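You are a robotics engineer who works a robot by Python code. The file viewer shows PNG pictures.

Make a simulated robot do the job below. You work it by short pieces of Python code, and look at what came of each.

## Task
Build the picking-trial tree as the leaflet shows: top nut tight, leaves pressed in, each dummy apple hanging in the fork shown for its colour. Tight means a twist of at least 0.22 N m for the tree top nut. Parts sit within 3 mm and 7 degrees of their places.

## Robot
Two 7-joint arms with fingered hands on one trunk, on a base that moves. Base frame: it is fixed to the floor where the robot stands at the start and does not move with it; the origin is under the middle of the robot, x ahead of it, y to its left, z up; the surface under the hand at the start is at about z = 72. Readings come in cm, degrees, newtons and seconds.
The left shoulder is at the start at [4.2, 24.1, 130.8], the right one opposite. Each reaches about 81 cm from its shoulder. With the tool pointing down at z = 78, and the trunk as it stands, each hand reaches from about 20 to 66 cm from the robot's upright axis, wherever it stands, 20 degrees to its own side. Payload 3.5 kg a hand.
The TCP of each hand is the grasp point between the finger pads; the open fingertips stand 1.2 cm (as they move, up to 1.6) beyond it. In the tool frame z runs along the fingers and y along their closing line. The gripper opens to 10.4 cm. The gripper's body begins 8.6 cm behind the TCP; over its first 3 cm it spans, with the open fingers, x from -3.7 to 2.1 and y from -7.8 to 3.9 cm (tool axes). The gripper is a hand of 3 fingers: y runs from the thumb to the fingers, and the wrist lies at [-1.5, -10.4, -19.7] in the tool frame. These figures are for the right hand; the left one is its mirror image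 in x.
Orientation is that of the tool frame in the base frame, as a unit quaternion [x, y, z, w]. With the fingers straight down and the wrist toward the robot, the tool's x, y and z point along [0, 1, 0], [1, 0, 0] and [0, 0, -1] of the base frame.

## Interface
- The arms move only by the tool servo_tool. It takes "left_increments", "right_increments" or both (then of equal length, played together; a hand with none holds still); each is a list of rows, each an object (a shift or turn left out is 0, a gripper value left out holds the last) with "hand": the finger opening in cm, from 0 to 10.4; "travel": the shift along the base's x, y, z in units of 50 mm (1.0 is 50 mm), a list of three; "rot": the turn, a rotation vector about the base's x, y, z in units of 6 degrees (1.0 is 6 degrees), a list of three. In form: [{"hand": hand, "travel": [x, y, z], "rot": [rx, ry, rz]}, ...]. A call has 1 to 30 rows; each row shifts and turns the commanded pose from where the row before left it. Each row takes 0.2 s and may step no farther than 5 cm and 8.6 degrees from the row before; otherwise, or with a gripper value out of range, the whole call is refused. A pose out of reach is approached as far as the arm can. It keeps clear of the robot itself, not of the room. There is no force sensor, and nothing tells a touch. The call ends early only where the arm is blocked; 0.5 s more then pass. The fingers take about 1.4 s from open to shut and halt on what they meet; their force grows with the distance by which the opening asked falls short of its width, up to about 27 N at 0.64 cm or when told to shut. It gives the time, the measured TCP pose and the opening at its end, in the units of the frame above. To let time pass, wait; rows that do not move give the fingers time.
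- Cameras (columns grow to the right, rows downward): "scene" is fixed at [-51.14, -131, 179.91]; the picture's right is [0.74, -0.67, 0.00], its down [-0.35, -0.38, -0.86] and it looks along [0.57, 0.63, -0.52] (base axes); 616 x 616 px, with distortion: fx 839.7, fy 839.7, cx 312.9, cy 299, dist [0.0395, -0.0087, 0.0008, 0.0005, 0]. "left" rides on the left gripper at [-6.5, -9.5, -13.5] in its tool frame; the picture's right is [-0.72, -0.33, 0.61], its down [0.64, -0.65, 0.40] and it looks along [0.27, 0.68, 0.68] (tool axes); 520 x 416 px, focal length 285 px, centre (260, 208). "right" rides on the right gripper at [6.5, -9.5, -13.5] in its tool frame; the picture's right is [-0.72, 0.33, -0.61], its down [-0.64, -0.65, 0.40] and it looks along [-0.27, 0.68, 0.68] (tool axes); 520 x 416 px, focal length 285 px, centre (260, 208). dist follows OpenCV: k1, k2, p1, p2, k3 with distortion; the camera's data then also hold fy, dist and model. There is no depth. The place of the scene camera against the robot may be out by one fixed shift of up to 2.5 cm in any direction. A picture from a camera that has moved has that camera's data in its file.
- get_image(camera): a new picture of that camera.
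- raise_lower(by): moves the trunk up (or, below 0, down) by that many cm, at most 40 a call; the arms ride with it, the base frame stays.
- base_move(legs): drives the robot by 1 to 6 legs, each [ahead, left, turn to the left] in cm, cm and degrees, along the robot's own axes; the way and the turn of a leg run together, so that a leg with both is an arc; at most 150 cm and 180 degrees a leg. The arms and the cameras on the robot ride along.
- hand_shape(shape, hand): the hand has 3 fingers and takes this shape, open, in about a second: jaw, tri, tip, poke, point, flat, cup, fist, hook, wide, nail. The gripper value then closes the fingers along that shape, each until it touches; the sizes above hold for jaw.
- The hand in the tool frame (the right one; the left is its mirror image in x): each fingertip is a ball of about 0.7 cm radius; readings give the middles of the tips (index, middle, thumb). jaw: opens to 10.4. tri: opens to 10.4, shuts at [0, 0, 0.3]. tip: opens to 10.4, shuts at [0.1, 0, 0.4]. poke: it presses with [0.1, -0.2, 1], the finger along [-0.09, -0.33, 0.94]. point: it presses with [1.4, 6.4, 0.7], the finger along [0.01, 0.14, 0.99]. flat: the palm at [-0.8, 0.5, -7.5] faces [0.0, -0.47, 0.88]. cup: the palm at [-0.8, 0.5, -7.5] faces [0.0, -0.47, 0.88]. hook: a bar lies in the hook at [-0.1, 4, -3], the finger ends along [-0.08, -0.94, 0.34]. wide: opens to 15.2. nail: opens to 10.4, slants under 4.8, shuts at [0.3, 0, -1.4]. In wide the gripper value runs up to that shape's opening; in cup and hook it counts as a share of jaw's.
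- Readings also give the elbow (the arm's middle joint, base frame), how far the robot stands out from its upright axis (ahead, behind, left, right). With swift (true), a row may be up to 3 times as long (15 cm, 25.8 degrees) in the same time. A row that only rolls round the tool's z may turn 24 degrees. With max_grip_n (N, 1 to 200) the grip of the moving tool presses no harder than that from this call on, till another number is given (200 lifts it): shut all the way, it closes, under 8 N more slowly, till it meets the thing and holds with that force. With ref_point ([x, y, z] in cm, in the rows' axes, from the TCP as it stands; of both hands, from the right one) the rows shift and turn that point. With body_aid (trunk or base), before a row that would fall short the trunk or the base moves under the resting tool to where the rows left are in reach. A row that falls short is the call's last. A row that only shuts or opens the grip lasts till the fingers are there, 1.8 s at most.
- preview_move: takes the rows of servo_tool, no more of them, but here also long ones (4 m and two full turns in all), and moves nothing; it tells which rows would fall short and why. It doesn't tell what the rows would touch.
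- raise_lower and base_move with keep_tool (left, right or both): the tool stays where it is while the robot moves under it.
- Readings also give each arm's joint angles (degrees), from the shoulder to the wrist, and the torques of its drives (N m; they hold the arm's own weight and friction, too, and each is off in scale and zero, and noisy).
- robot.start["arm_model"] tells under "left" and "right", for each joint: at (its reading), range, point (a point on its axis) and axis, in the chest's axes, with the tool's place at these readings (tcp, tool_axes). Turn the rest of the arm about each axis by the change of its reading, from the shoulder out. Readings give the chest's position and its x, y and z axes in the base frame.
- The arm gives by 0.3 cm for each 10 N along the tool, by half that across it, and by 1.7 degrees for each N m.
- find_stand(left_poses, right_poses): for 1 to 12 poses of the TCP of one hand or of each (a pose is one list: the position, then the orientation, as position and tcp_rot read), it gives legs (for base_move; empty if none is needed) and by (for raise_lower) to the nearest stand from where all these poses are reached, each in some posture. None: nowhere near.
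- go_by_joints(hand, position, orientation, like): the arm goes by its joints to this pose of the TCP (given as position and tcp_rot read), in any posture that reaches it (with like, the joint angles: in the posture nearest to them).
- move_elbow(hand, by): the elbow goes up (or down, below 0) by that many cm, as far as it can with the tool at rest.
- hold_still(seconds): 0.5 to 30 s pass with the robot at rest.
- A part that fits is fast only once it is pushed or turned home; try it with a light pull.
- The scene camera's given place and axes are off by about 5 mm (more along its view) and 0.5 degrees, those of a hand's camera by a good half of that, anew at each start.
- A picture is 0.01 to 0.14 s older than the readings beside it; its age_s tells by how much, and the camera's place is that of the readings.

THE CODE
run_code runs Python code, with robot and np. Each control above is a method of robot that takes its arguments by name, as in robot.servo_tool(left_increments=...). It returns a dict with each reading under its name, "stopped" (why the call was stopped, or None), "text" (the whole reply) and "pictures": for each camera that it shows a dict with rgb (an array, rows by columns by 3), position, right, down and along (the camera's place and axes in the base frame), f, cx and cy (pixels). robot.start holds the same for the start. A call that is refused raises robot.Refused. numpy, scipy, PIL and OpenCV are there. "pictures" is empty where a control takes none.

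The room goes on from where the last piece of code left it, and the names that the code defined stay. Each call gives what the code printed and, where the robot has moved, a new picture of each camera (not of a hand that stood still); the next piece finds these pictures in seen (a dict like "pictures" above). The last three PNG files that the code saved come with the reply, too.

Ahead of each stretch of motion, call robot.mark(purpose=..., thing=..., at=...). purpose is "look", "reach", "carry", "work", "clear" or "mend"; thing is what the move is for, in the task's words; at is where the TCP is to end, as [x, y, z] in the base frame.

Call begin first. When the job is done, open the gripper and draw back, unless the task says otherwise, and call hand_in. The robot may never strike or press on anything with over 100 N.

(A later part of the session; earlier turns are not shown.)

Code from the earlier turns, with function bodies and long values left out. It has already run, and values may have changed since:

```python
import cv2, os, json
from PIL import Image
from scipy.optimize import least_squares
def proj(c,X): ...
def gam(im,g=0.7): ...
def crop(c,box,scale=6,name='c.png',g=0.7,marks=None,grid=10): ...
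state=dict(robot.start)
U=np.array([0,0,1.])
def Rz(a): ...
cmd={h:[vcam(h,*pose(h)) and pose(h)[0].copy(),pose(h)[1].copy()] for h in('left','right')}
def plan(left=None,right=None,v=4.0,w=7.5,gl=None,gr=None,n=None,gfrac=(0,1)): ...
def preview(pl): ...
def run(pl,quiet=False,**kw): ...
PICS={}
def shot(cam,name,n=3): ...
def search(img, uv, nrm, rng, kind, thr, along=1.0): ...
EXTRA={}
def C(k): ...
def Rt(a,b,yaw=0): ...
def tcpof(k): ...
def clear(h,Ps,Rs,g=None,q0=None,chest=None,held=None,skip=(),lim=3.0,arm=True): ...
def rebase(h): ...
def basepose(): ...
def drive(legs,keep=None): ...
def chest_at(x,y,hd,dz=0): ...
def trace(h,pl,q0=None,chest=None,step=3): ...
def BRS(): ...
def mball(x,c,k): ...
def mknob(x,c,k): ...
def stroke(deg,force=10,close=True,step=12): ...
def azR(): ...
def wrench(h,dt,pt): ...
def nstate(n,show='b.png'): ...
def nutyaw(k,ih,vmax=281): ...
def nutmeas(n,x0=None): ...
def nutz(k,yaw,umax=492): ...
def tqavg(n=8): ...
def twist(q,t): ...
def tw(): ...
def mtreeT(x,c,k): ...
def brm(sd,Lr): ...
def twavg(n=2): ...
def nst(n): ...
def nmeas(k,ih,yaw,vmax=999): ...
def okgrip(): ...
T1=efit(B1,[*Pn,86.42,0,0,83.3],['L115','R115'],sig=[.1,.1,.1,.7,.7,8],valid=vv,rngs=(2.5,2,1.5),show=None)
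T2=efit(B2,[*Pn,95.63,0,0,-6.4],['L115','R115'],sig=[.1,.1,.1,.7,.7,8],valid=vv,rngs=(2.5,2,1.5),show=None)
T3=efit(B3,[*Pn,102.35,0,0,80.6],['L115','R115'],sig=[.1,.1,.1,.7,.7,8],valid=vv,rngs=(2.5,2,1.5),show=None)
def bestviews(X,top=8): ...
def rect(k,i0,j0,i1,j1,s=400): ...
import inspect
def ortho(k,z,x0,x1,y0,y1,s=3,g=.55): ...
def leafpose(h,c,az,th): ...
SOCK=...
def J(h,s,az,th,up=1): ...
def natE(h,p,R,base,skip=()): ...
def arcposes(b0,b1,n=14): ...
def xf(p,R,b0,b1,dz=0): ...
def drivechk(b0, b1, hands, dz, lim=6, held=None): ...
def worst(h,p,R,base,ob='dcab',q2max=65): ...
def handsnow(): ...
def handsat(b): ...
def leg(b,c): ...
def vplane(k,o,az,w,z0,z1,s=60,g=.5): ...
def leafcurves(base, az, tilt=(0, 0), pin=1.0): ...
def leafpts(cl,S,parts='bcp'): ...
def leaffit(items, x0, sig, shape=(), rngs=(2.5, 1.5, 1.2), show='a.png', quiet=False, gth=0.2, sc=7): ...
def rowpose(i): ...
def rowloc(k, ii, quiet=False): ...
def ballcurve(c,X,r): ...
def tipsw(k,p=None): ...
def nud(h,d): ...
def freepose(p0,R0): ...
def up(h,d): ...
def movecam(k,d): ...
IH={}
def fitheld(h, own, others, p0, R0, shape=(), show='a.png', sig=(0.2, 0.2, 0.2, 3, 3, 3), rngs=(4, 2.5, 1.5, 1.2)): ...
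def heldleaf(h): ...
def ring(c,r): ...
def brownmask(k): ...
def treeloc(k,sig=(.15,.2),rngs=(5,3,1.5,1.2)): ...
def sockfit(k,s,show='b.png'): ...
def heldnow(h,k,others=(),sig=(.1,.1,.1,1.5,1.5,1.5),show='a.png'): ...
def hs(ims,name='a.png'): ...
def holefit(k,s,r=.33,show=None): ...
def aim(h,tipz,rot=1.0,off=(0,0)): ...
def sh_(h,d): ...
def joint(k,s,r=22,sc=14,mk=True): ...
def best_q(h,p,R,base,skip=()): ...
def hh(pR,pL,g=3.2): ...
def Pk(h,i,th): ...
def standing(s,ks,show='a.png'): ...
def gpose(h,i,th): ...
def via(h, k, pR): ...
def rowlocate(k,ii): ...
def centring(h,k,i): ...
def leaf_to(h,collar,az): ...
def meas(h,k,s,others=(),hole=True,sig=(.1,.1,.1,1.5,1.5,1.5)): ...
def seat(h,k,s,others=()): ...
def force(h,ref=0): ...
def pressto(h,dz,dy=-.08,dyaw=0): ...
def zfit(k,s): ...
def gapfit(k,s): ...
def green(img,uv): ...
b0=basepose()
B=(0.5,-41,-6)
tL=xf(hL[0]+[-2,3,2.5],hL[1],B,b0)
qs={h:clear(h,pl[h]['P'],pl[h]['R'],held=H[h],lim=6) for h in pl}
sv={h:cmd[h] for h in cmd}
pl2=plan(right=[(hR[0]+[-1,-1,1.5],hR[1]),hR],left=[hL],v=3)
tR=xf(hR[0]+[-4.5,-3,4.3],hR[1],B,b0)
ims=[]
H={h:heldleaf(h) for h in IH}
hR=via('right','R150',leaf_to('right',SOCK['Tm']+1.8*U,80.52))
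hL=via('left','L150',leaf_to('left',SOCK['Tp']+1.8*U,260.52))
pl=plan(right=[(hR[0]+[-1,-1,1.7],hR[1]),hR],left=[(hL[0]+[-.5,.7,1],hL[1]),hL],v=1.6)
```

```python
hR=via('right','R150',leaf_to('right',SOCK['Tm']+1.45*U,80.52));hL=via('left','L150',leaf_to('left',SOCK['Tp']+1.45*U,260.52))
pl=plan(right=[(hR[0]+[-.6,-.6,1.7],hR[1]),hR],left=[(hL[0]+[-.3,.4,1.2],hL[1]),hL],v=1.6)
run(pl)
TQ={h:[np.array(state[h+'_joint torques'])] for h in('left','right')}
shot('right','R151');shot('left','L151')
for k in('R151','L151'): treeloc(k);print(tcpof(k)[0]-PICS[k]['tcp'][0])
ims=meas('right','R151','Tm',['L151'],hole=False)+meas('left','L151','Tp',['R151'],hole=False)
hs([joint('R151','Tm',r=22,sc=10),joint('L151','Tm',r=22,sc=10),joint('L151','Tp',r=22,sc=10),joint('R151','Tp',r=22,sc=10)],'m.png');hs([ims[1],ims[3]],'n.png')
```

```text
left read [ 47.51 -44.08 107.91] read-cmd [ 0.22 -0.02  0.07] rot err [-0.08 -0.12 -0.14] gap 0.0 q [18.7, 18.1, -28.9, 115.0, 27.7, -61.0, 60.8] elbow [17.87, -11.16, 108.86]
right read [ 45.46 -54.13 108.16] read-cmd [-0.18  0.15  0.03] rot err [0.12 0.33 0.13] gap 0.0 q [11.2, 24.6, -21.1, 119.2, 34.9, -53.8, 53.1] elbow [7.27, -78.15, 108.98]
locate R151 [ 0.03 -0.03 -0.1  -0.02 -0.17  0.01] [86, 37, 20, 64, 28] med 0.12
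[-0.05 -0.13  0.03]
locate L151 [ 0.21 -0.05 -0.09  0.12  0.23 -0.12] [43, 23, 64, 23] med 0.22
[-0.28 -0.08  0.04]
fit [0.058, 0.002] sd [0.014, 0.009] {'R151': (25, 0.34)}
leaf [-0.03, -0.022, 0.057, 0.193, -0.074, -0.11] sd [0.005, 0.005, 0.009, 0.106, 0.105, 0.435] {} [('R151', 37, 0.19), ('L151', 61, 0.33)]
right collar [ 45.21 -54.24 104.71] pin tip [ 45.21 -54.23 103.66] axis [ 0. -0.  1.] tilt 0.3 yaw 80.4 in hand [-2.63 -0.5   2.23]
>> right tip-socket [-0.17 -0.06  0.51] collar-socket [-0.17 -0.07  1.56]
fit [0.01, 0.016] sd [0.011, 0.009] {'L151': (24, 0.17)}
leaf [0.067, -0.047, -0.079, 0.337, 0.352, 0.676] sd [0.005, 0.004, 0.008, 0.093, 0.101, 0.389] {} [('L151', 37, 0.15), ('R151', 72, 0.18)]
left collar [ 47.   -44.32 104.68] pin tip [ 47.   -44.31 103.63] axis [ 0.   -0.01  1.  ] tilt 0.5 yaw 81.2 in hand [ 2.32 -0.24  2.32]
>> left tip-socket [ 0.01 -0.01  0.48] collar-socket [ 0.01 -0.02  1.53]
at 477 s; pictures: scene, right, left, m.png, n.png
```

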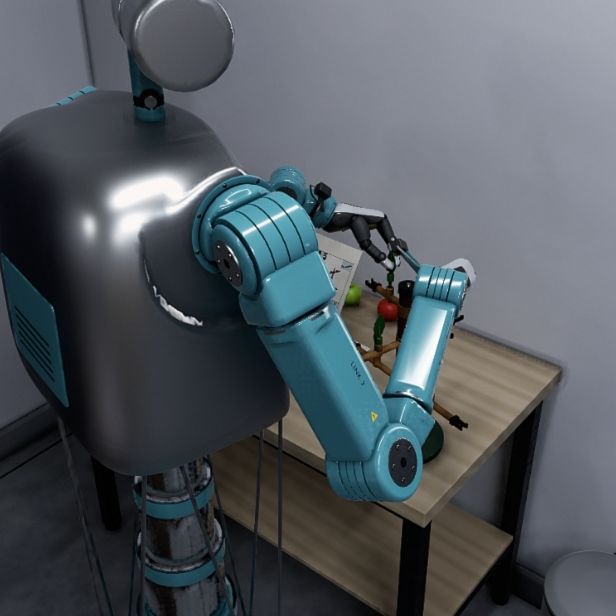

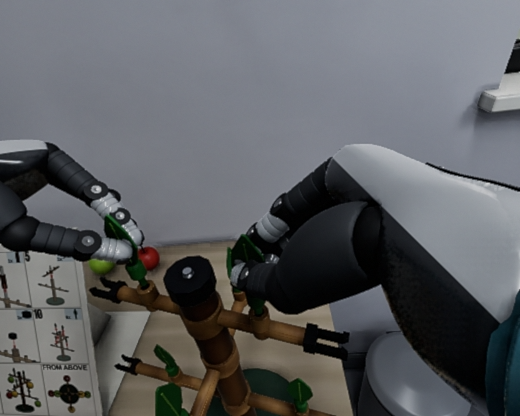

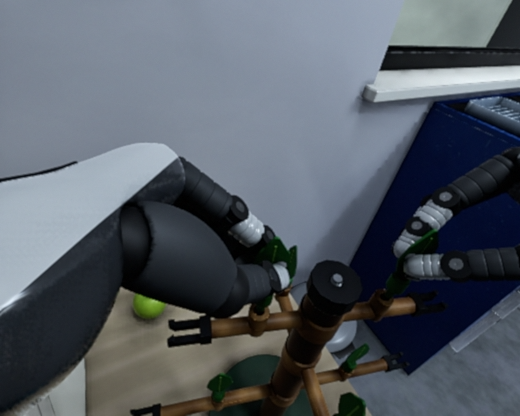

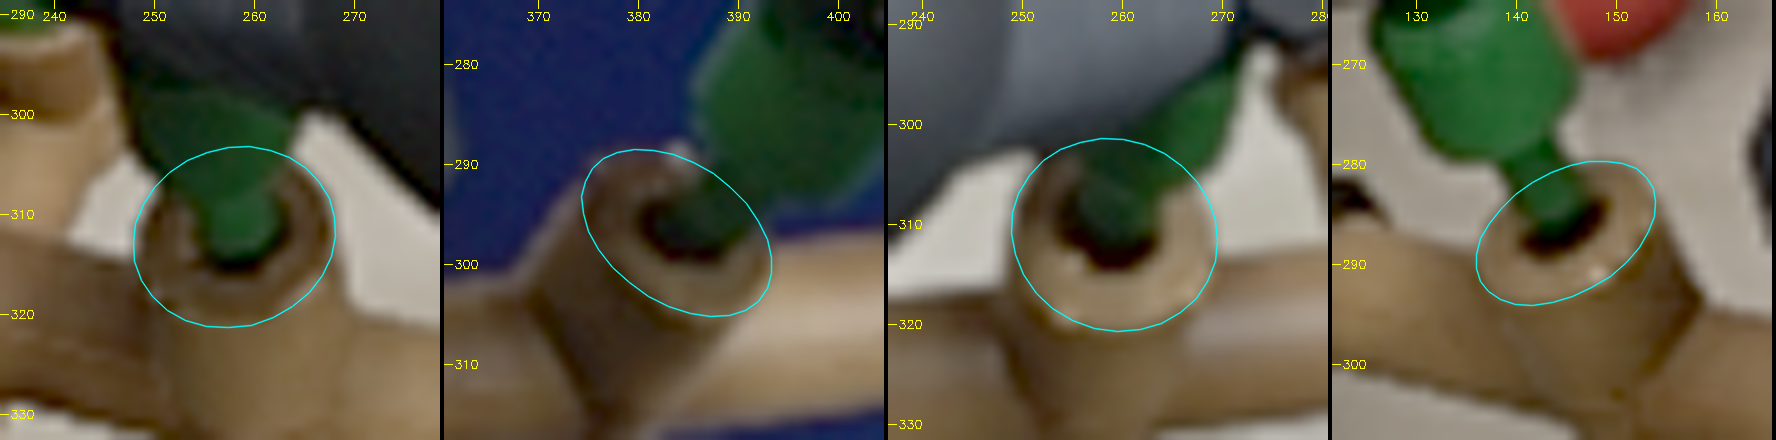

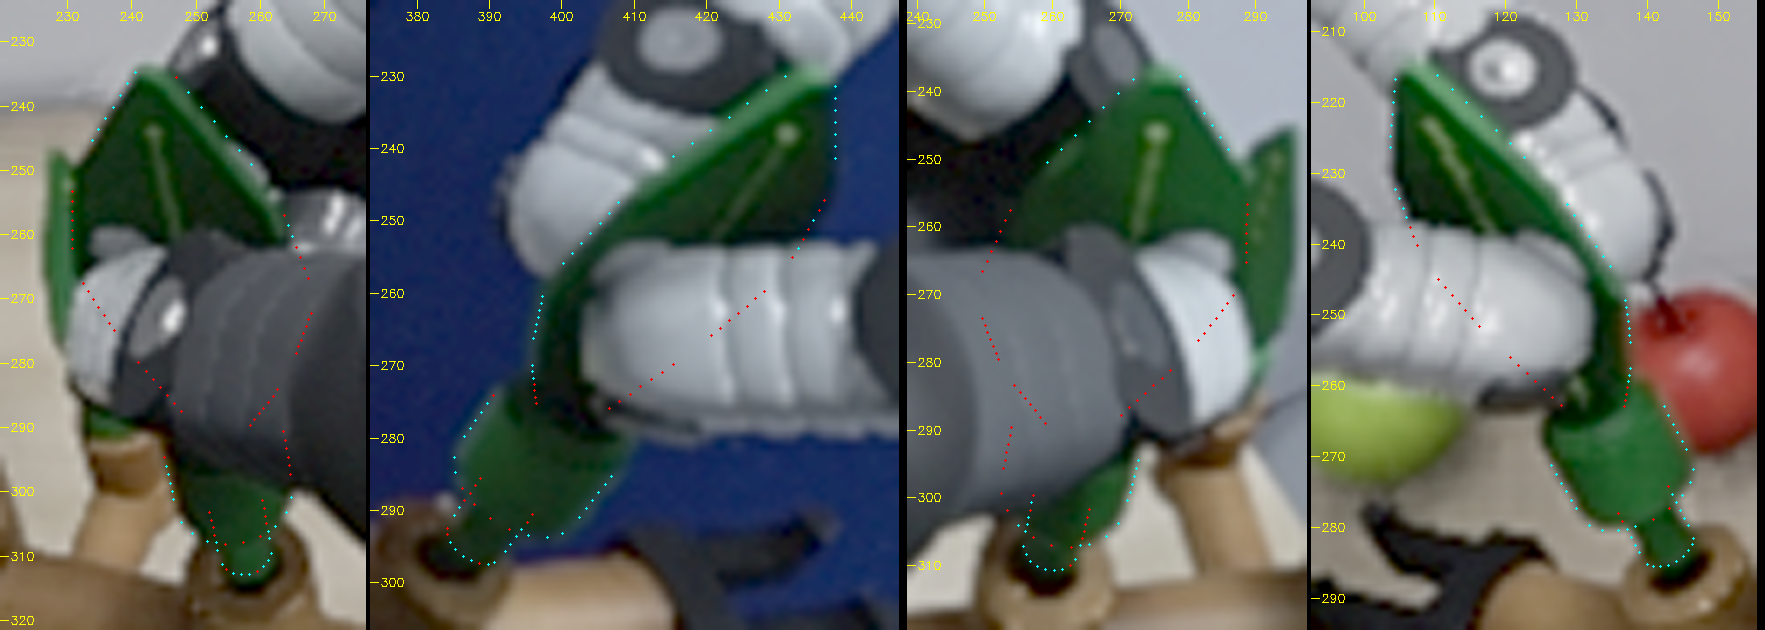

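```python
robot.mark(purpose='work',thing='leaves',at=[float(x) for x in cmd['right'][0]-1.55*U])
pl=plan(right=[sh_('right',[.15,.06,-.3]),sh_('right',[.15,.06,-1.05])],left=[sh_('left',[-.02,0,-.3]),sh_('left',[-.02,0,-1.0])],n=6)
run(pl);fr=force('right');fl=force('left')
shot('right','R152');shot('left','L152')
for k in('R152','L152'): treeloc(k)
i1=seat('right','R152','Tm',['L152']);i2=seat('left','L152','Tp',['R152'])
hs([joint('R152','Tm',r=22,sc=10),joint('L152','Tm',r=22,sc=10),joint('L152','Tp',r=22,sc=10),joint('R152','Tp',r=22,sc=10)],'m.png')
```

```text
left read [ 47.35 -44.13 107.08] read-cmd [ 0.08 -0.07  0.24] rot err [-0.08 -0.12 -0.14] gap 0.0 q [17.9, 18.1, -29.2, 114.0, 27.4, -59.3, 60.2] elbow [17.7, -11.08, 108.43]
right read [ 45.67 -54.15 107.2 ] read-cmd [-0.12  0.07  0.12] rot err [ 0.14  0.21 -0.01] gap 0.02 q [10.7, 24.4, -21.5, 117.6, 34.9, -51.8, 52.0] elbow [6.76, -78.23, 108.83]
right force on thing [ 0.3 -0.1 -2.7]
left force on thing [-0.2 -0.5 -2.6]
locate R152 [-0.01 -0.09 -0.04  0.1  -0.06  0.06] [80, 38, 21, 62, 28] med 0.11
locate L152 [ 0.05  0.05 -0.09  0.04  0.01  0.11] [45, 21, 46, 26] med 0.26
leaf [-0.034, 0.026, 0.068, -0.988, 1.612, 0.003] sd [0.005, 0.006, 0.01, 0.136, 0.126, 0.384] {} [('R152', 22, 0.1), ('L152', 43, 0.16)]
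right collar [ 45.26 -54.19 103.77] pin tip [ 45.23 -54.2  102.72] axis [0.03 0.01 1.  ] tilt 1.9 yaw 80.4 in hand [-2.6  -0.61  2.14]
>> right collar-socket [-0.06 -0.01  0.62] hand z over socket 4.0287926090270645
leaf [-0.005, -0.003, 0.055, 0.677, -0.895, 0.477] sd [0.005, 0.005, 0.009, 0.119, 0.129, 0.387] {} [('L152', 30, 0.24), ('R152', 55, 0.19)]
left collar [ 46.99 -44.27 103.79] pin tip [ 47.   -44.25 102.74] axis [-0.01 -0.01  1.  ] tilt 1.1 yaw 81.7 in hand [ 2.3  -0.2   2.26]
>> left collar-socket [0.01 0.04 0.64] hand z over socket 3.8599481094080375
at 478 s; pictures: scene, right, left, m.png
```

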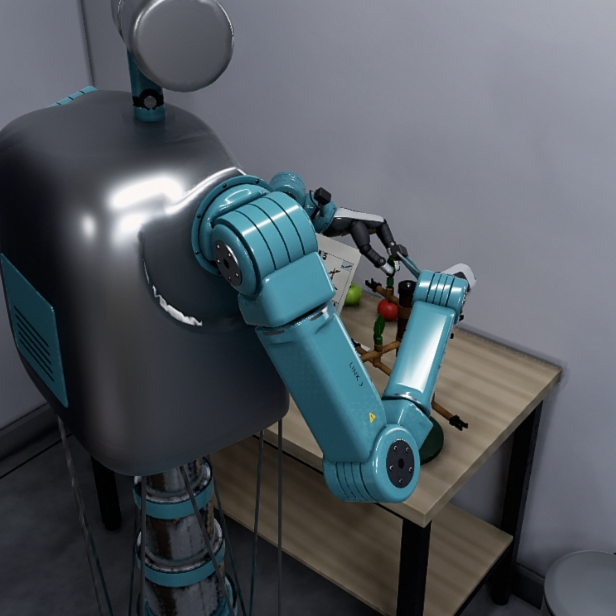

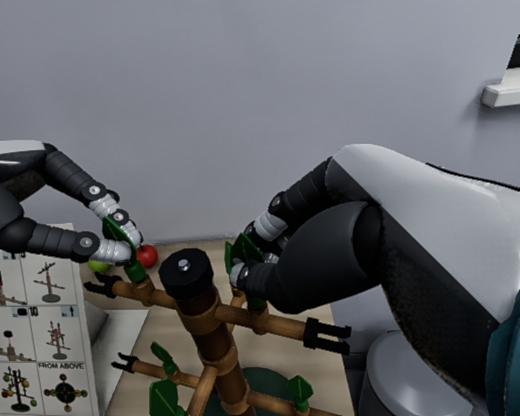

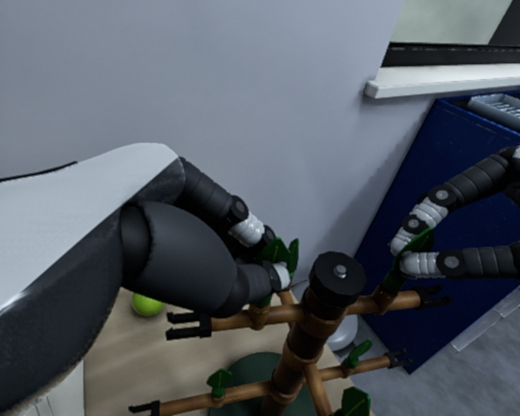

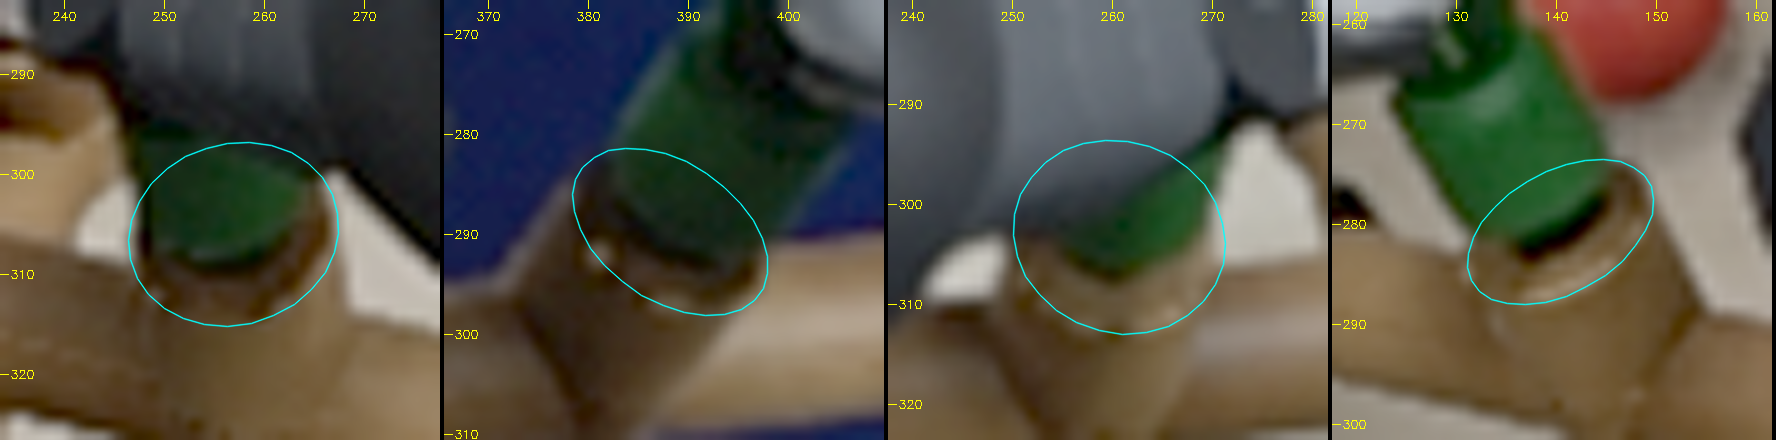

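```python
run(plan(right=pressto('right',-1.25,-.14),left=pressto('left',-1.25,-.04,-.6),n=6));fr=force('right');fl=force('left')
shot('right','R153');shot('left','L153')
for k in('R153','L153'): treeloc(k)
i1=seat('right','R153','Tm',['L153']);i2=seat('left','L153','Tp',['R153'])
hs([joint('R153','Tm',r=22,sc=10,mk=False),joint('L153','Tm',r=22,sc=10,mk=False),joint('L153','Tp',r=22,sc=10,mk=False),joint('R153','Tp',r=22,sc=10,mk=False)],'m.png')
if min(-fr[2],-fl[2])>6.5:
    run(plan(right=pressto('right',.92,.04),left=pressto('left',.92,.03),n=4));fr=force('right');fl=force('left')
    shot('right','R154');shot('left','L154')
    for k in('R154','L154'): treeloc(k)
    i1=seat('right','R154','Tm',['L154']);i2=seat('left','L154','Tp',['R154'])
    hs([joint('R154','Tm',r=22,sc=10,mk=False),joint('L154','Tm',r=22,sc=10,mk=False),joint('L154','Tp',r=22,sc=10,mk=False),joint('R154','Tp',r=22,sc=10,mk=False)],'n.png')
```

```text
left read [ 47.35 -44.14 106.39] read-cmd [ 0.12 -0.08  0.8 ] rot err [-0.34 -0.57  0.04] gap 0.0 q [17.5, 18.4, -29.4, 112.7, 28.1, -57.4, 59.0] elbow [17.41, -11.08, 108.56]
right read [ 45.7  -54.1  106.42] read-cmd [0.04 0.09 0.6 ] rot err [ 0.46 -0.33 -0.05] gap 0.12 q [9.8, 24.5, -21.7, 116.5, 35.1, -49.6, 51.1] elbow [6.72, -78.34, 108.62]
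right force on thing [-2.2 -1.3 -8.7]
left force on thing [ -1.8  -0.7 -12.3]
locate R153 [-0.06  0.   -0.13 -0.01 -0.14  0.02] [81, 38, 24, 45, 31] med 0.1
locate L153 [-0.18  0.02 -0.13 -0.01 -0.22  0.24] [44, 24, 40, 25] med 0.2
leaf [0.032, 0.048, 0.117, -0.006, 1.965, -1.528] sd [0.005, 0.006, 0.009, 0.151, 0.131, 0.441] {} [('R153', 27, 0.33), ('L153', 45, 0.16)]
right collar [ 45.26 -54.13 103.19] pin tip [ 45.23 -54.12 102.14] axis [ 0.03 -0.01  1.  ] tilt 1.6 yaw 78.8 in hand [-2.51 -0.57  2.18]
>> right collar-socket [-0.06  0.04  0.04] hand z over socket 3.4014624238048015
leaf [0.047, -0.055, 0.026, 0.536, 0.721, 1.531] sd [0.005, 0.005, 0.008, 0.115, 0.122, 0.392] {} [('L153', 31, 0.17), ('R153', 57, 0.16)]
left collar [ 47.02 -44.22 103.13] pin tip [ 47.01 -44.22 102.08] axis [ 0.01 -0.01  1.  ] tilt 0.7 yaw 82.1 in hand [ 2.28 -0.23  2.32]
>> left collar-socket [ 0.04  0.09 -0.02] hand z over socket 3.2281483088844567
left read [ 47.3  -44.15 106.48] read-cmd [ 0.04 -0.09 -0.03] rot err [ 0.29  0.19 -0.04] gap 0.0 q [17.9, 18.2, -29.4, 113.4, 27.9, -59.1, 59.6] elbow [17.5, -11.0, 108.71]
right read [ 45.59 -54.11 106.52] read-cmd [-0.11  0.09 -0.22] rot err [-0.01  0.56  0.04] gap 0.06 q [10.2, 24.3, -21.7, 117.4, 34.5, -51.5, 51.9] elbow [7.08, -78.33, 108.59]
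right force on thing [1.7 1.8 2.7]
left force on thing [ 0.3 -1.3  5. ]
locate R154 [ 0.05 -0.06 -0.04 -0.06 -0.09  0.01] [93, 38, 25, 51, 32] med 0.09
locate L154 [-0.19 -0.06 -0.11 -0.03 -0.33  0.23] [46, 24, 45, 31] med 0.27
leaf [0.01, -0.016, -0.032, 0.042, 0.433, -1.885] sd [0.005, 0.006, 0.009, 0.136, 0.14, 0.425] {} [('R154', 22, 0.21), ('L154', 45, 0.21)]
right collar [ 45.28 -54.17 103.22] pin tip [ 45.27 -54.17 102.17] axis [ 0.01 -0.    1.  ] tilt 0.8 yaw 78.4 in hand [-2.66 -0.52  2.24]
>> right collar-socket [-0.04  0.    0.07] hand z over socket 3.5791405403699343
leaf [0.124, -0.059, -0.166, 0.306, -0.208, 0.434] sd [0.005, 0.005, 0.008, 0.122, 0.12, 0.384] {} [('L154', 29, 0.18), ('R154', 57, 0.14)]
left collar [ 47.04 -44.2  103.13] pin tip [ 47.04 -44.19 102.08] axis [ 0.01 -0.01  1.  ] tilt 0.7 yaw 81.0 in hand [ 2.41 -0.1   2.46]
>> left collar-socket [ 0.07  0.11 -0.02] hand z over socket 3.418317273789512
at 482 s; pictures: scene, right, left, m.png, n.png
```

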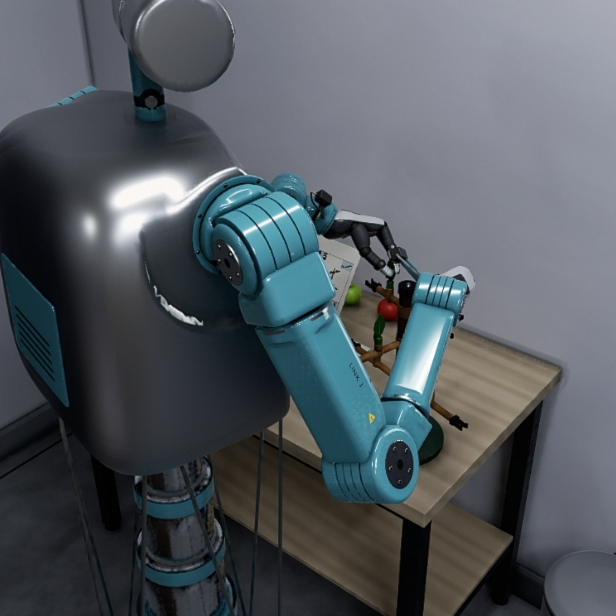

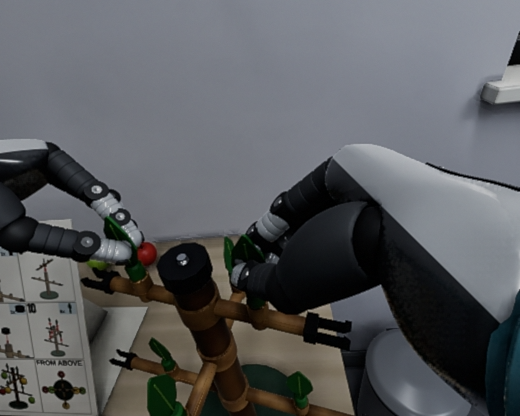

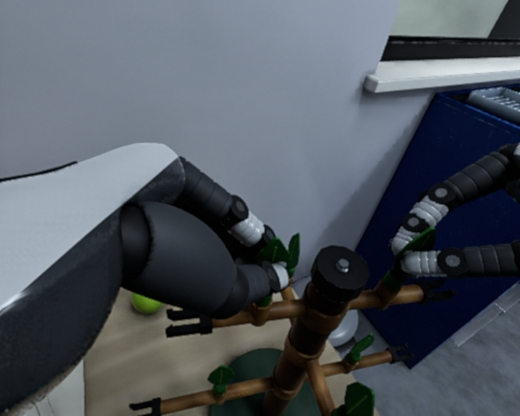

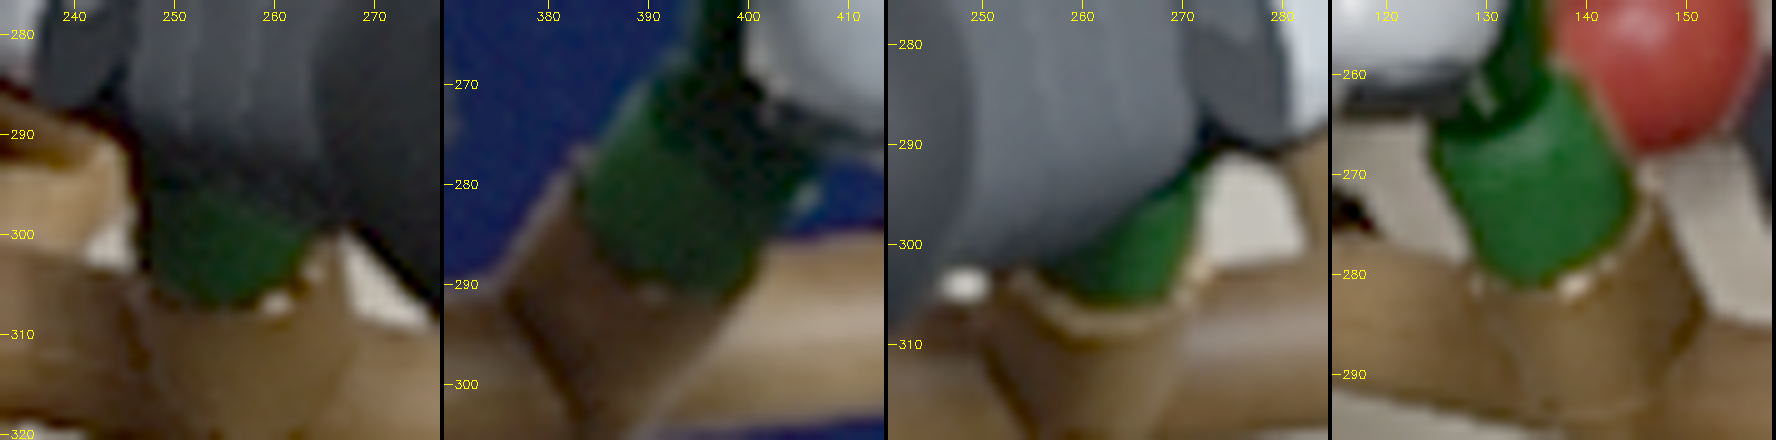

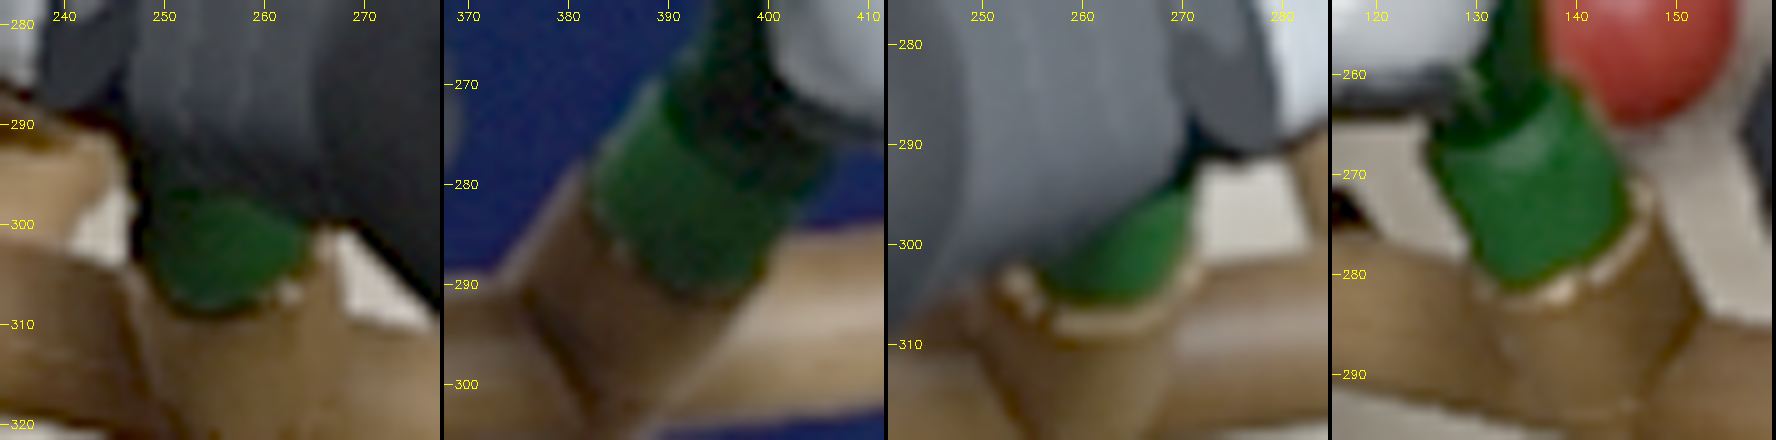

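```python
def brframe(T,sg):
    R=Rt(T[3],T[4],T[5]);o=np.array(T[:3])-R[:,2]*1.085;return o,R@np.diag([sg,sg,1])
def planeview(k,o,ex,ey,xr,yr,s=110,g=.4,step=.5):
    xs=np.arange(xr[0],xr[1],1/s);ys=np.arange(yr[1],yr[0],-1/s);Y,X=np.meshgrid(ys,xs,indexing='ij');P=o+X.ravel()[:,None]*ex+Y.ravel()[:,None]*ey
    u=proj(C(k),P).reshape(*X.shape,2).astype(np.float32);im=np.ascontiguousarray(cv2.remap(gam(PICS[k]['rgb'],g),u[...,0],u[...,1],cv2.INTER_CUBIC))
    for x in np.arange(np.ceil(xr[0]/step)*step,xr[1],step): c_=int((x-xr[0])*s);cv2.line(im,(c_,0),(c_,10),(255,255,0),1);cv2.putText(im,'%g'%x,(c_-12,22),0,.4,(255,255,0),1)
    for y in np.arange(np.ceil(yr[0]/step)*step,yr[1],step): r_=int((yr[1]-y)*s);cv2.line(im,(0,r_),(10,r_),(255,255,0),1);cv2.putText(im,'%g'%y,(12,r_+4),0,.4,(255,255,0),1)
    return im
hs([crop(PICS['R128'],(205,45,320,115),8,None,g=.35),crop(PICS['L128'],(180,40,290,110),8,None,g=.35)],'a.png')
hs([crop(PICS['R154'],(295,300,365,360),9,None,g=.35),crop(PICS['R142'],(288,305,348,360),9,None,g=.35),crop(PICS['R88'],(0,285,95,355),7,None,g=.35)],'b.png')
for k in('R88','R93','R115'): print(k,EXTRA.get(k))
hs([crop(PICS['R149'],(170,135,240,220),9,None,g=.6),crop(PICS['R121'],(115,105,185,190),9,None,g=.6),crop(PICS['L124'],(100,300,185,395),8,None,g=.6)],'c.png')
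```

```text
R88 [0. 0. 0. 0. 0. 0.]
R93 [0. 0. 0. 0. 0. 0.]
R115 [-0.11 -0.16 -0.09 -0.05  0.14 -0.07]
at 482 s; pictures: a.png, b.png, c.png
```

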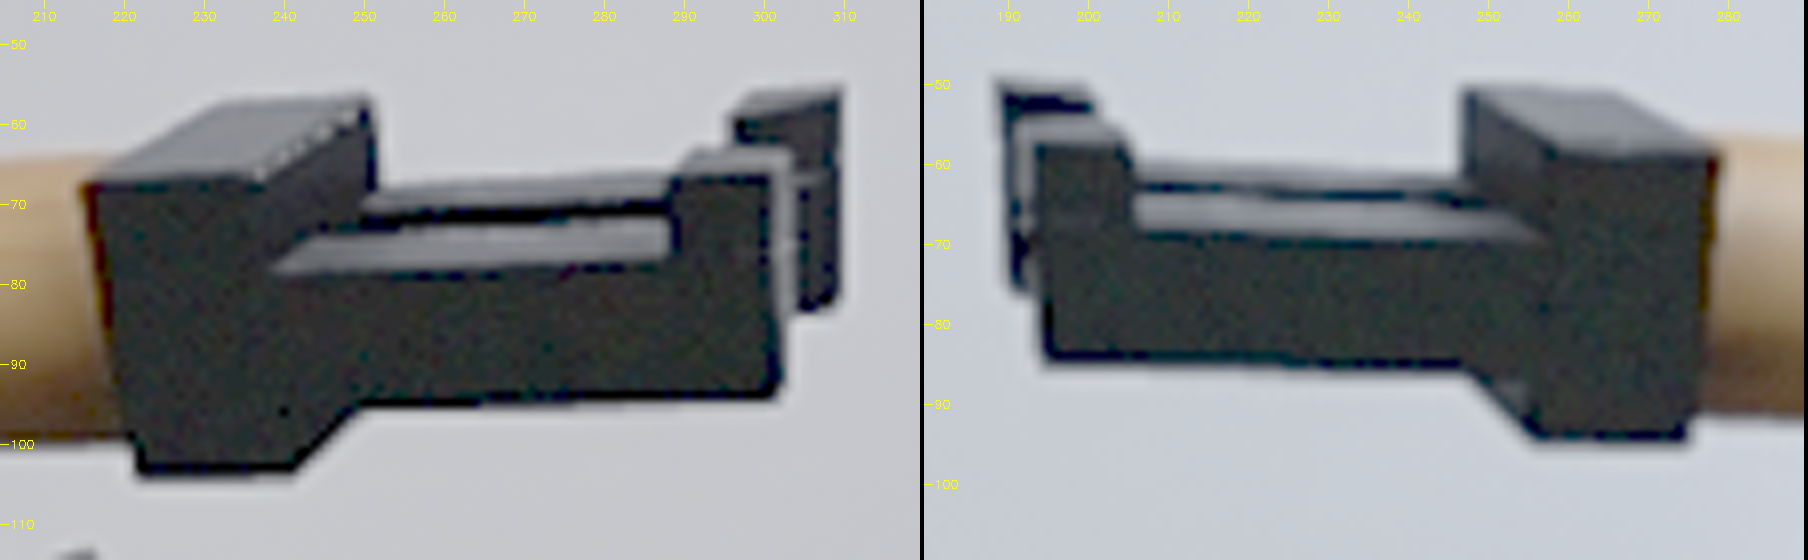

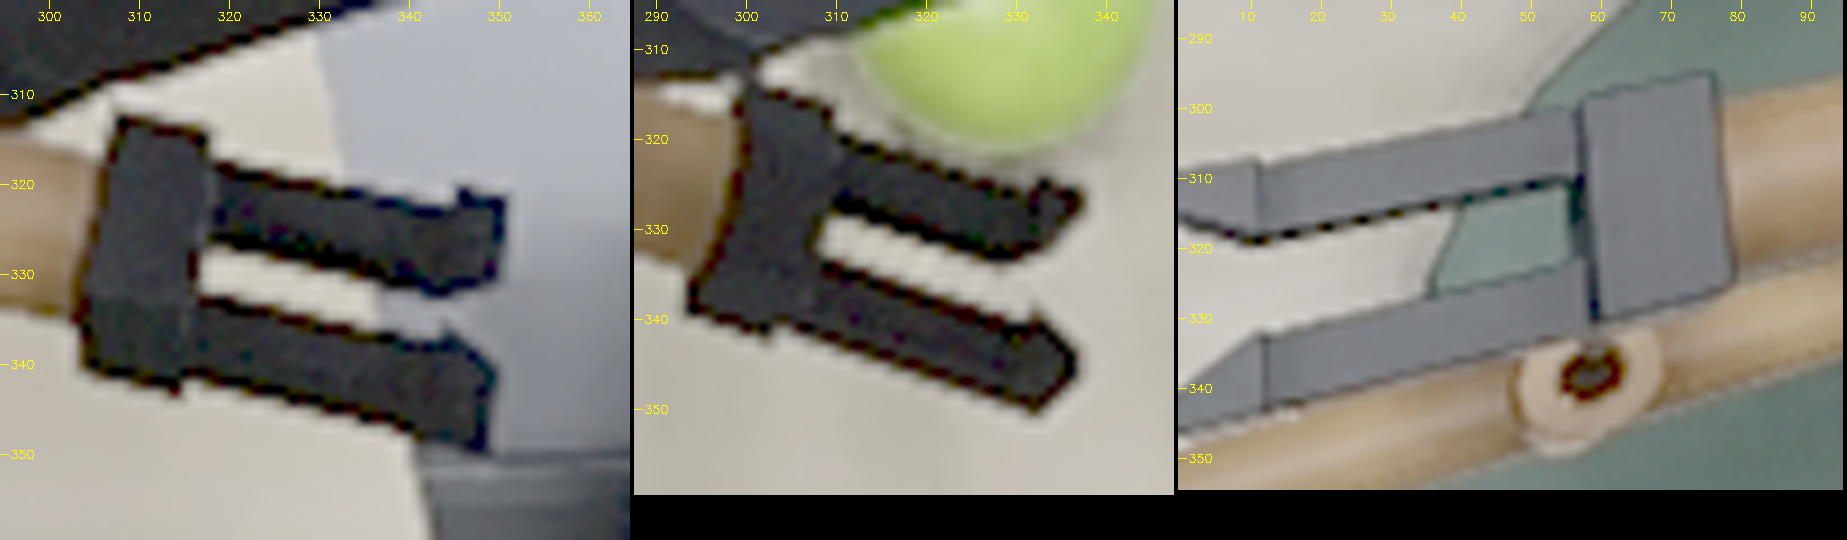

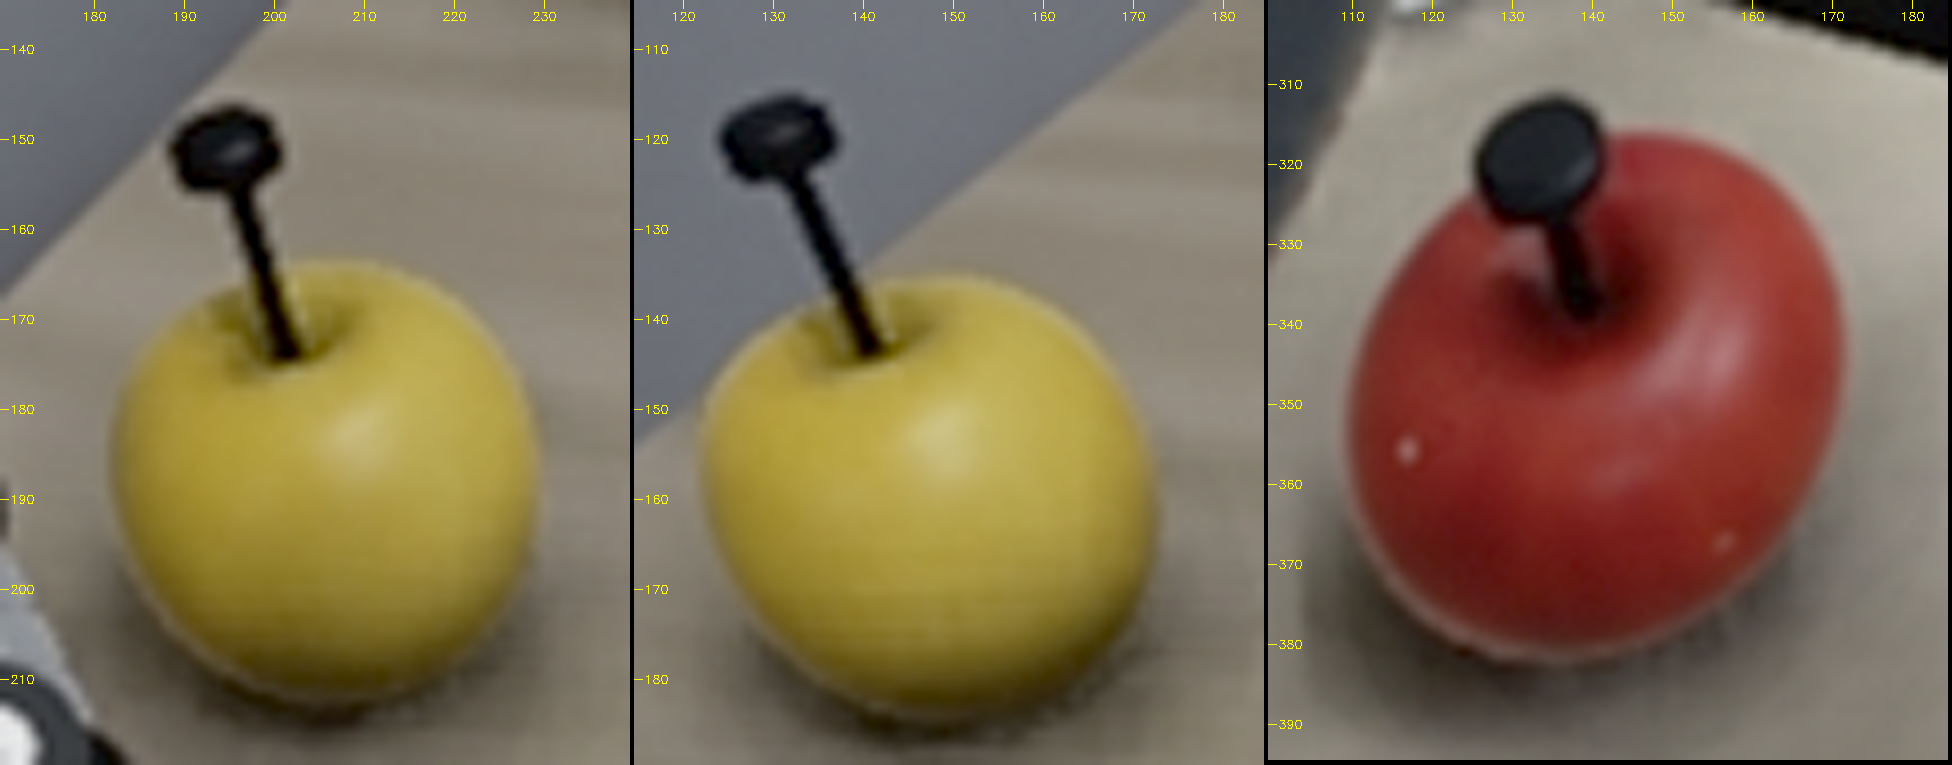

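```python
o,R=brframe(T3,-1);ny=R[:,1]*np.sign(R[:,1]@(C('R128')['position']-o))
a=planeview('R128',o+ny*.75,R[:,0],R[:,2],(7.8,12),(-1.2,1.4),s=200)
o,R=brframe(T3,1);ny=R[:,1]*np.sign(R[:,1]@(C('L128')['position']-o))
b=planeview('L128',o+ny*.75,R[:,0],R[:,2],(7.8,12),(-1.2,1.4),s=200)
hs([a,b],'a.png')
ims=[]
for k,T,sg,x0 in(('R142',T2,1,10.1),('R154',T3,-1,7.8),('R130',T1,-1,12.4),('L130',T1,1,12.4),('L142',T2,-1,10.1)):
    o,R=brframe(T,sg);ims.append(np.rot90(planeview(k,o+R[:,2]*.3,R[:,0],R[:,1],(x0,x0+4.6),(-1.4,1.4),s=135),-1).copy())
hs(ims,'b.png')
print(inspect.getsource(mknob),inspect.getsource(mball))
```

```text
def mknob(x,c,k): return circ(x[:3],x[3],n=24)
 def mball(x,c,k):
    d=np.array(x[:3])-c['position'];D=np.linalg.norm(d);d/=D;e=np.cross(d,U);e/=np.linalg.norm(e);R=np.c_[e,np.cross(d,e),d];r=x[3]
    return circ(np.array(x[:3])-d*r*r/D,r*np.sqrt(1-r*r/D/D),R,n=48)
at 482 s; pictures: a.png, b.png
```

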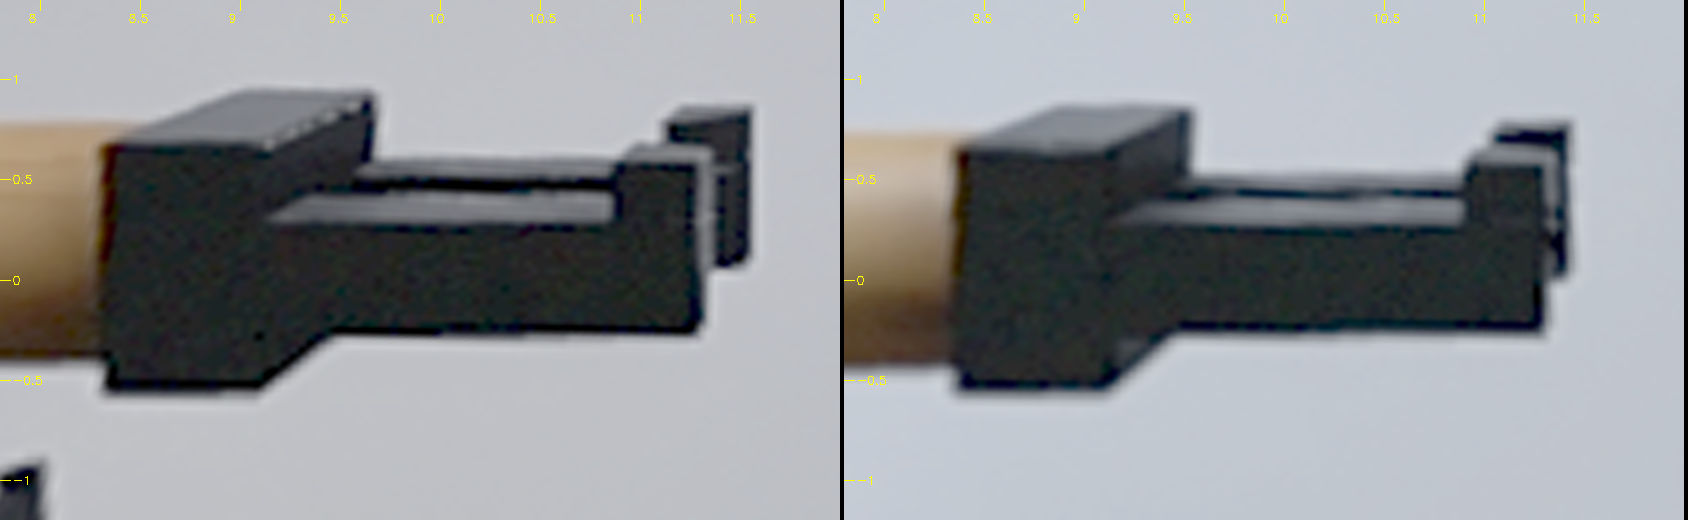

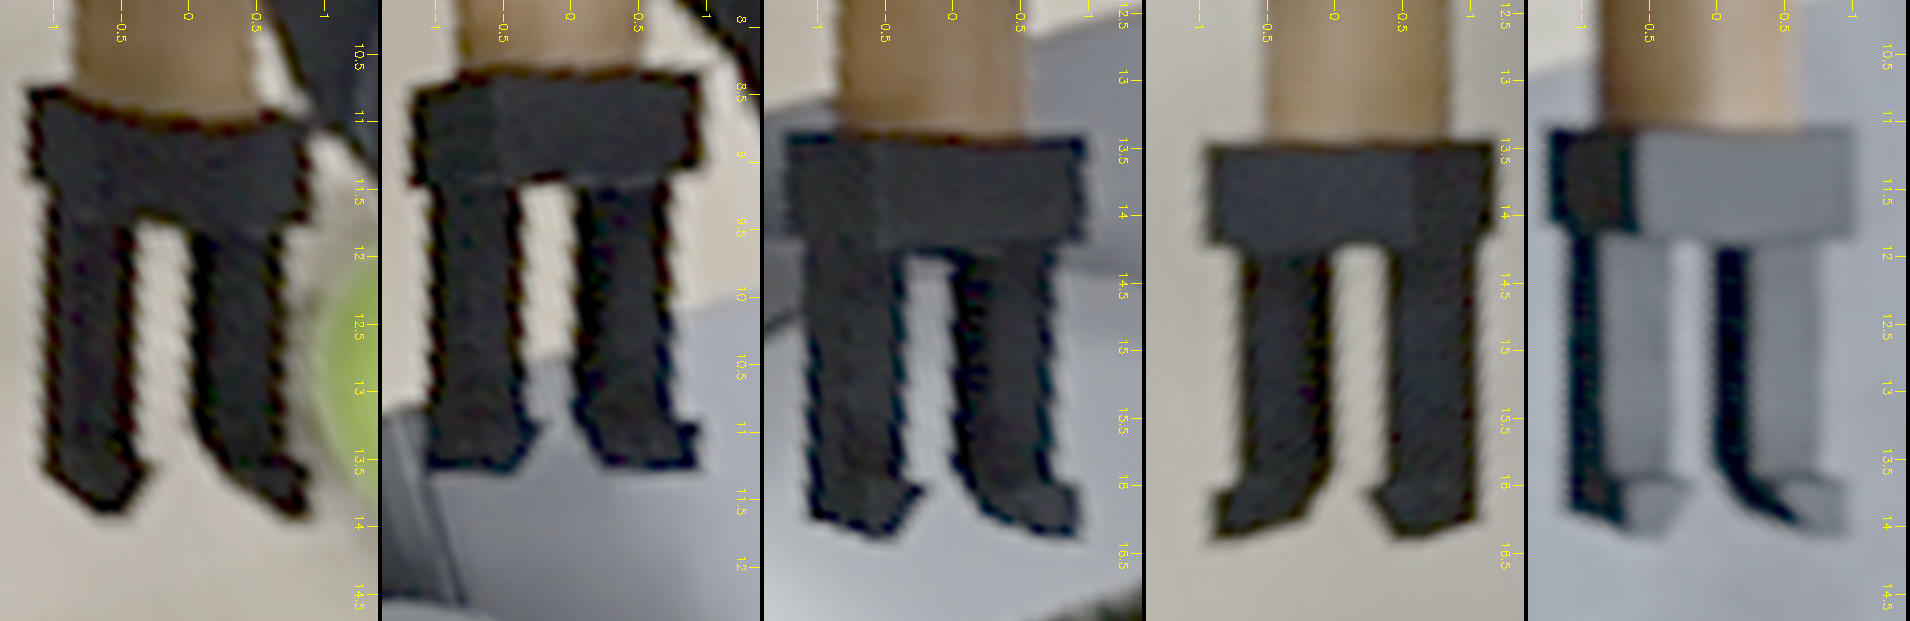

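```python
AS=dict(a=2.78,c=2.6,rk=.62,k0=4.75,k1=5.35,rs=.17,s0=2.9)
def applepts(cl,S,parts='bsk'):
    A=[];N=[];T=[];K=[]
    if 'b' in parts:
        sc=np.array([S['a'],S['a'],S['c']]);d=cl/sc;D=np.linalg.norm(d);d/=D;e=np.cross(d,U);e/=np.linalg.norm(e);g=np.cross(d,e)
        for t in np.linspace(0,2*np.pi,48,endpoint=False):
            r=np.cos(t)*e+np.sin(t)*g;P=d/D+r*np.sqrt(1-1/D/D);A.append(P*sc);N.append(P/sc*S['a']);T.append((-np.sin(t)*e+np.cos(t)*g)*sc/S['a']);K.append('b')
    a0=np.arctan2(cl[1],cl[0]);da=np.pi/2-.03
    for tag,r,z0,z1,nz in(('s',S['rs'],S['s0'],S['k0']-.6,8),('k',S['rk'],S['k0']+.1,S['k1']-.1,2)):
        if tag not in parts: continue
        for sg in(1,-1):
            n=np.array([np.cos(a0+sg*da),np.sin(a0+sg*da),0])
            for z in np.linspace(z0,z1,nz): A.append(r*n+z*U);N.append(n);T.append(U);K.append(tag)
    if 'k' in parts:
        up_=np.sign(cl[2]-S['k0'])
        for z,b,w,aa in((S['k0'],0 if up_>0 else np.pi,-1,(-.85,-.7,-.55,-.4,.4,.55,.7,.85)),(S['k1'],np.pi if up_>0 else 0,1,np.linspace(-.85,.85,9))):
            for a in a0+b+np.array(aa)*da:
                n=np.array([np.cos(a),np.sin(a),0]);A.append((S['rk']-.05)*n+z*U);N.append(n*.5+w*U);T.append(np.cross(U,n));K.append('k')
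    return np.array(A),np.array(N),np.array(T),np.array(K)
def pix(img,uv): return cv2.remap(img.astype(np.float32),uv[:,0].astype(np.float32)[None],uv[:,1].astype(np.float32)[None],cv2.INTER_LINEAR)[0]
def satur(v): return (v.max(1)-v.min(1))/(v.max(1)+8)
def applefit(items,x0,sig,shape=(),rngs=(3,2,1.5,1.2),show='a.png',quiet=False,sc=7):
    n0=len(x0);x=np.r_[x0,[AS[s] for s in shape]].astype(float);xm=x.copy();sg=np.r_[sig,[.2]*len(shape)];cams={k:C(k) for k,_,_ in items}
    def mod(x,it):
        k,pf,parts=it;S=dict(AS);S.update(zip(shape,x[n0:]));p,R=pf(x);A,N,T,K=applepts(R.T@(cams[k]['position']-p),S,parts);return p+A@R.T,N@R.T,T@R.T,K
    for rng in rngs:
        O=[]
        for it in items:
            k=it[0];c=cams[k];A,N,T,K=mod(x,it);ua=proj(c,A);t=proj(c,A+.05*T)-ua;t/=np.linalg.norm(t,axis=1)[:,None];n=np.c_[-t[:,1],t[:,0]];n*=np.sign(((proj(c,A+.05*N)-ua)*n).sum(1))[:,None]
            img=PICS[k]['rgb'];q,ok,m=search(img.astype(np.float32),ua,n,rng,'edge',2.5,along=.7);q2,ok2,m2=search(img.astype(np.float32),ua,n,rng,'up',3,along=.7)
            b=K=='b';q=np.nan_to_num(np.where(b[:,None],q,q2));ok=np.where(b,ok,ok2);vi=pix(img,q-np.where(b,2.5,1.2)[:,None]*n);vo=pix(img,q+2.5*n)
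            ok&=np.where(b,(satur(vi)>.5)&(satur(vo)<satur(vi)-.22)&((vo.mean(1)>.45*vi.mean(1))),(vi.mean(1)<55)&(vo.mean(1)>vi.mean(1)+18))
            O.append((q,n,ok,np.where(b,.8,.35)))
        def f(x,raw=False):
            o=[((proj(cams[it[0]],mod(x,it)[0])-q)*n).sum(1)[ok] for it,(q,n,ok,w) in zip(items,O)]
            if raw: return o
            d=np.concatenate(o);w=np.concatenate([w[ok] for q,n,ok,w in O]);return np.r_[d/w/(1+(d/w/1.5)**2)**.3,(x-xm)/sg]
        r=least_squares(f,x);x=r.x
    sd=np.sqrt(np.diag(np.linalg.pinv(r.jac.T@r.jac)))
    if not quiet: print('apple',x[:n0].round(3).tolist(),'sd',sd[:n0].round(3).tolist(),dict(zip(shape,x[n0:].round(3).tolist())),[(it[0],len(d),round(float(np.median(np.abs(d))),2) if len(d) else None) for it,d in zip(items,f(x,True))])
    if show:
        T_=[]
        for it,(q,n,ok,w) in list(zip(items,O))[:6]:
            k=it[0];ua=proj(cams[k],mod(x,it)[0]);lo=np.maximum(ua.min(0)-8,0).astype(int);hi=(ua.max(0)+8).astype(int);s=min(12,sc*90/(hi[1]-lo[1]),1900/min(len(items),6)/(hi[0]-lo[0]));im=crop(PICS[k],(*lo,*hi),s,None,g=.55)
            for u,o in zip(ua,ok): cv2.circle(im,tuple(np.round((u-lo+.5)*s-.5).astype(int)),1,(0,255,255) if o else (255,0,0),-1)
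            T_.append(im)
        hs(T_,show)
    return x
uprt=lambda x:(np.array(x[:3]),np.eye(3))
ks=['R149','R121','R135','R136','L121','L123','R123','R134','L134','R120']
x=applefit([(k,uprt,'bsk') for k in ks],[37.9,31.2,74.5],[.3,.3,.2],('a','c','rk','k0','k1','rs'),rngs=(5,3,2,1.5,1.2))
```

```text
apple [37.919, 31.258, 74.595] sd [0.005, 0.004, 0.012] {'a': 2.813, 'c': 2.931, 'rk': 0.652, 'k0': 4.764, 'k1': 5.288, 'rs': 0.18} [('R149', 68, 0.27), ('R121', 71, 0.21), ('R135', 72, 0.24), ('R136', 78, 0.2), ('L121', 65, 0.32), ('L123', 57, 0.27), ('R123', 75, 0.23), ('R134', 78, 0.26), ('L134', 63, 0.29), ('R120', 70, 0.2)]
at 482 s; pictures: a.png
```

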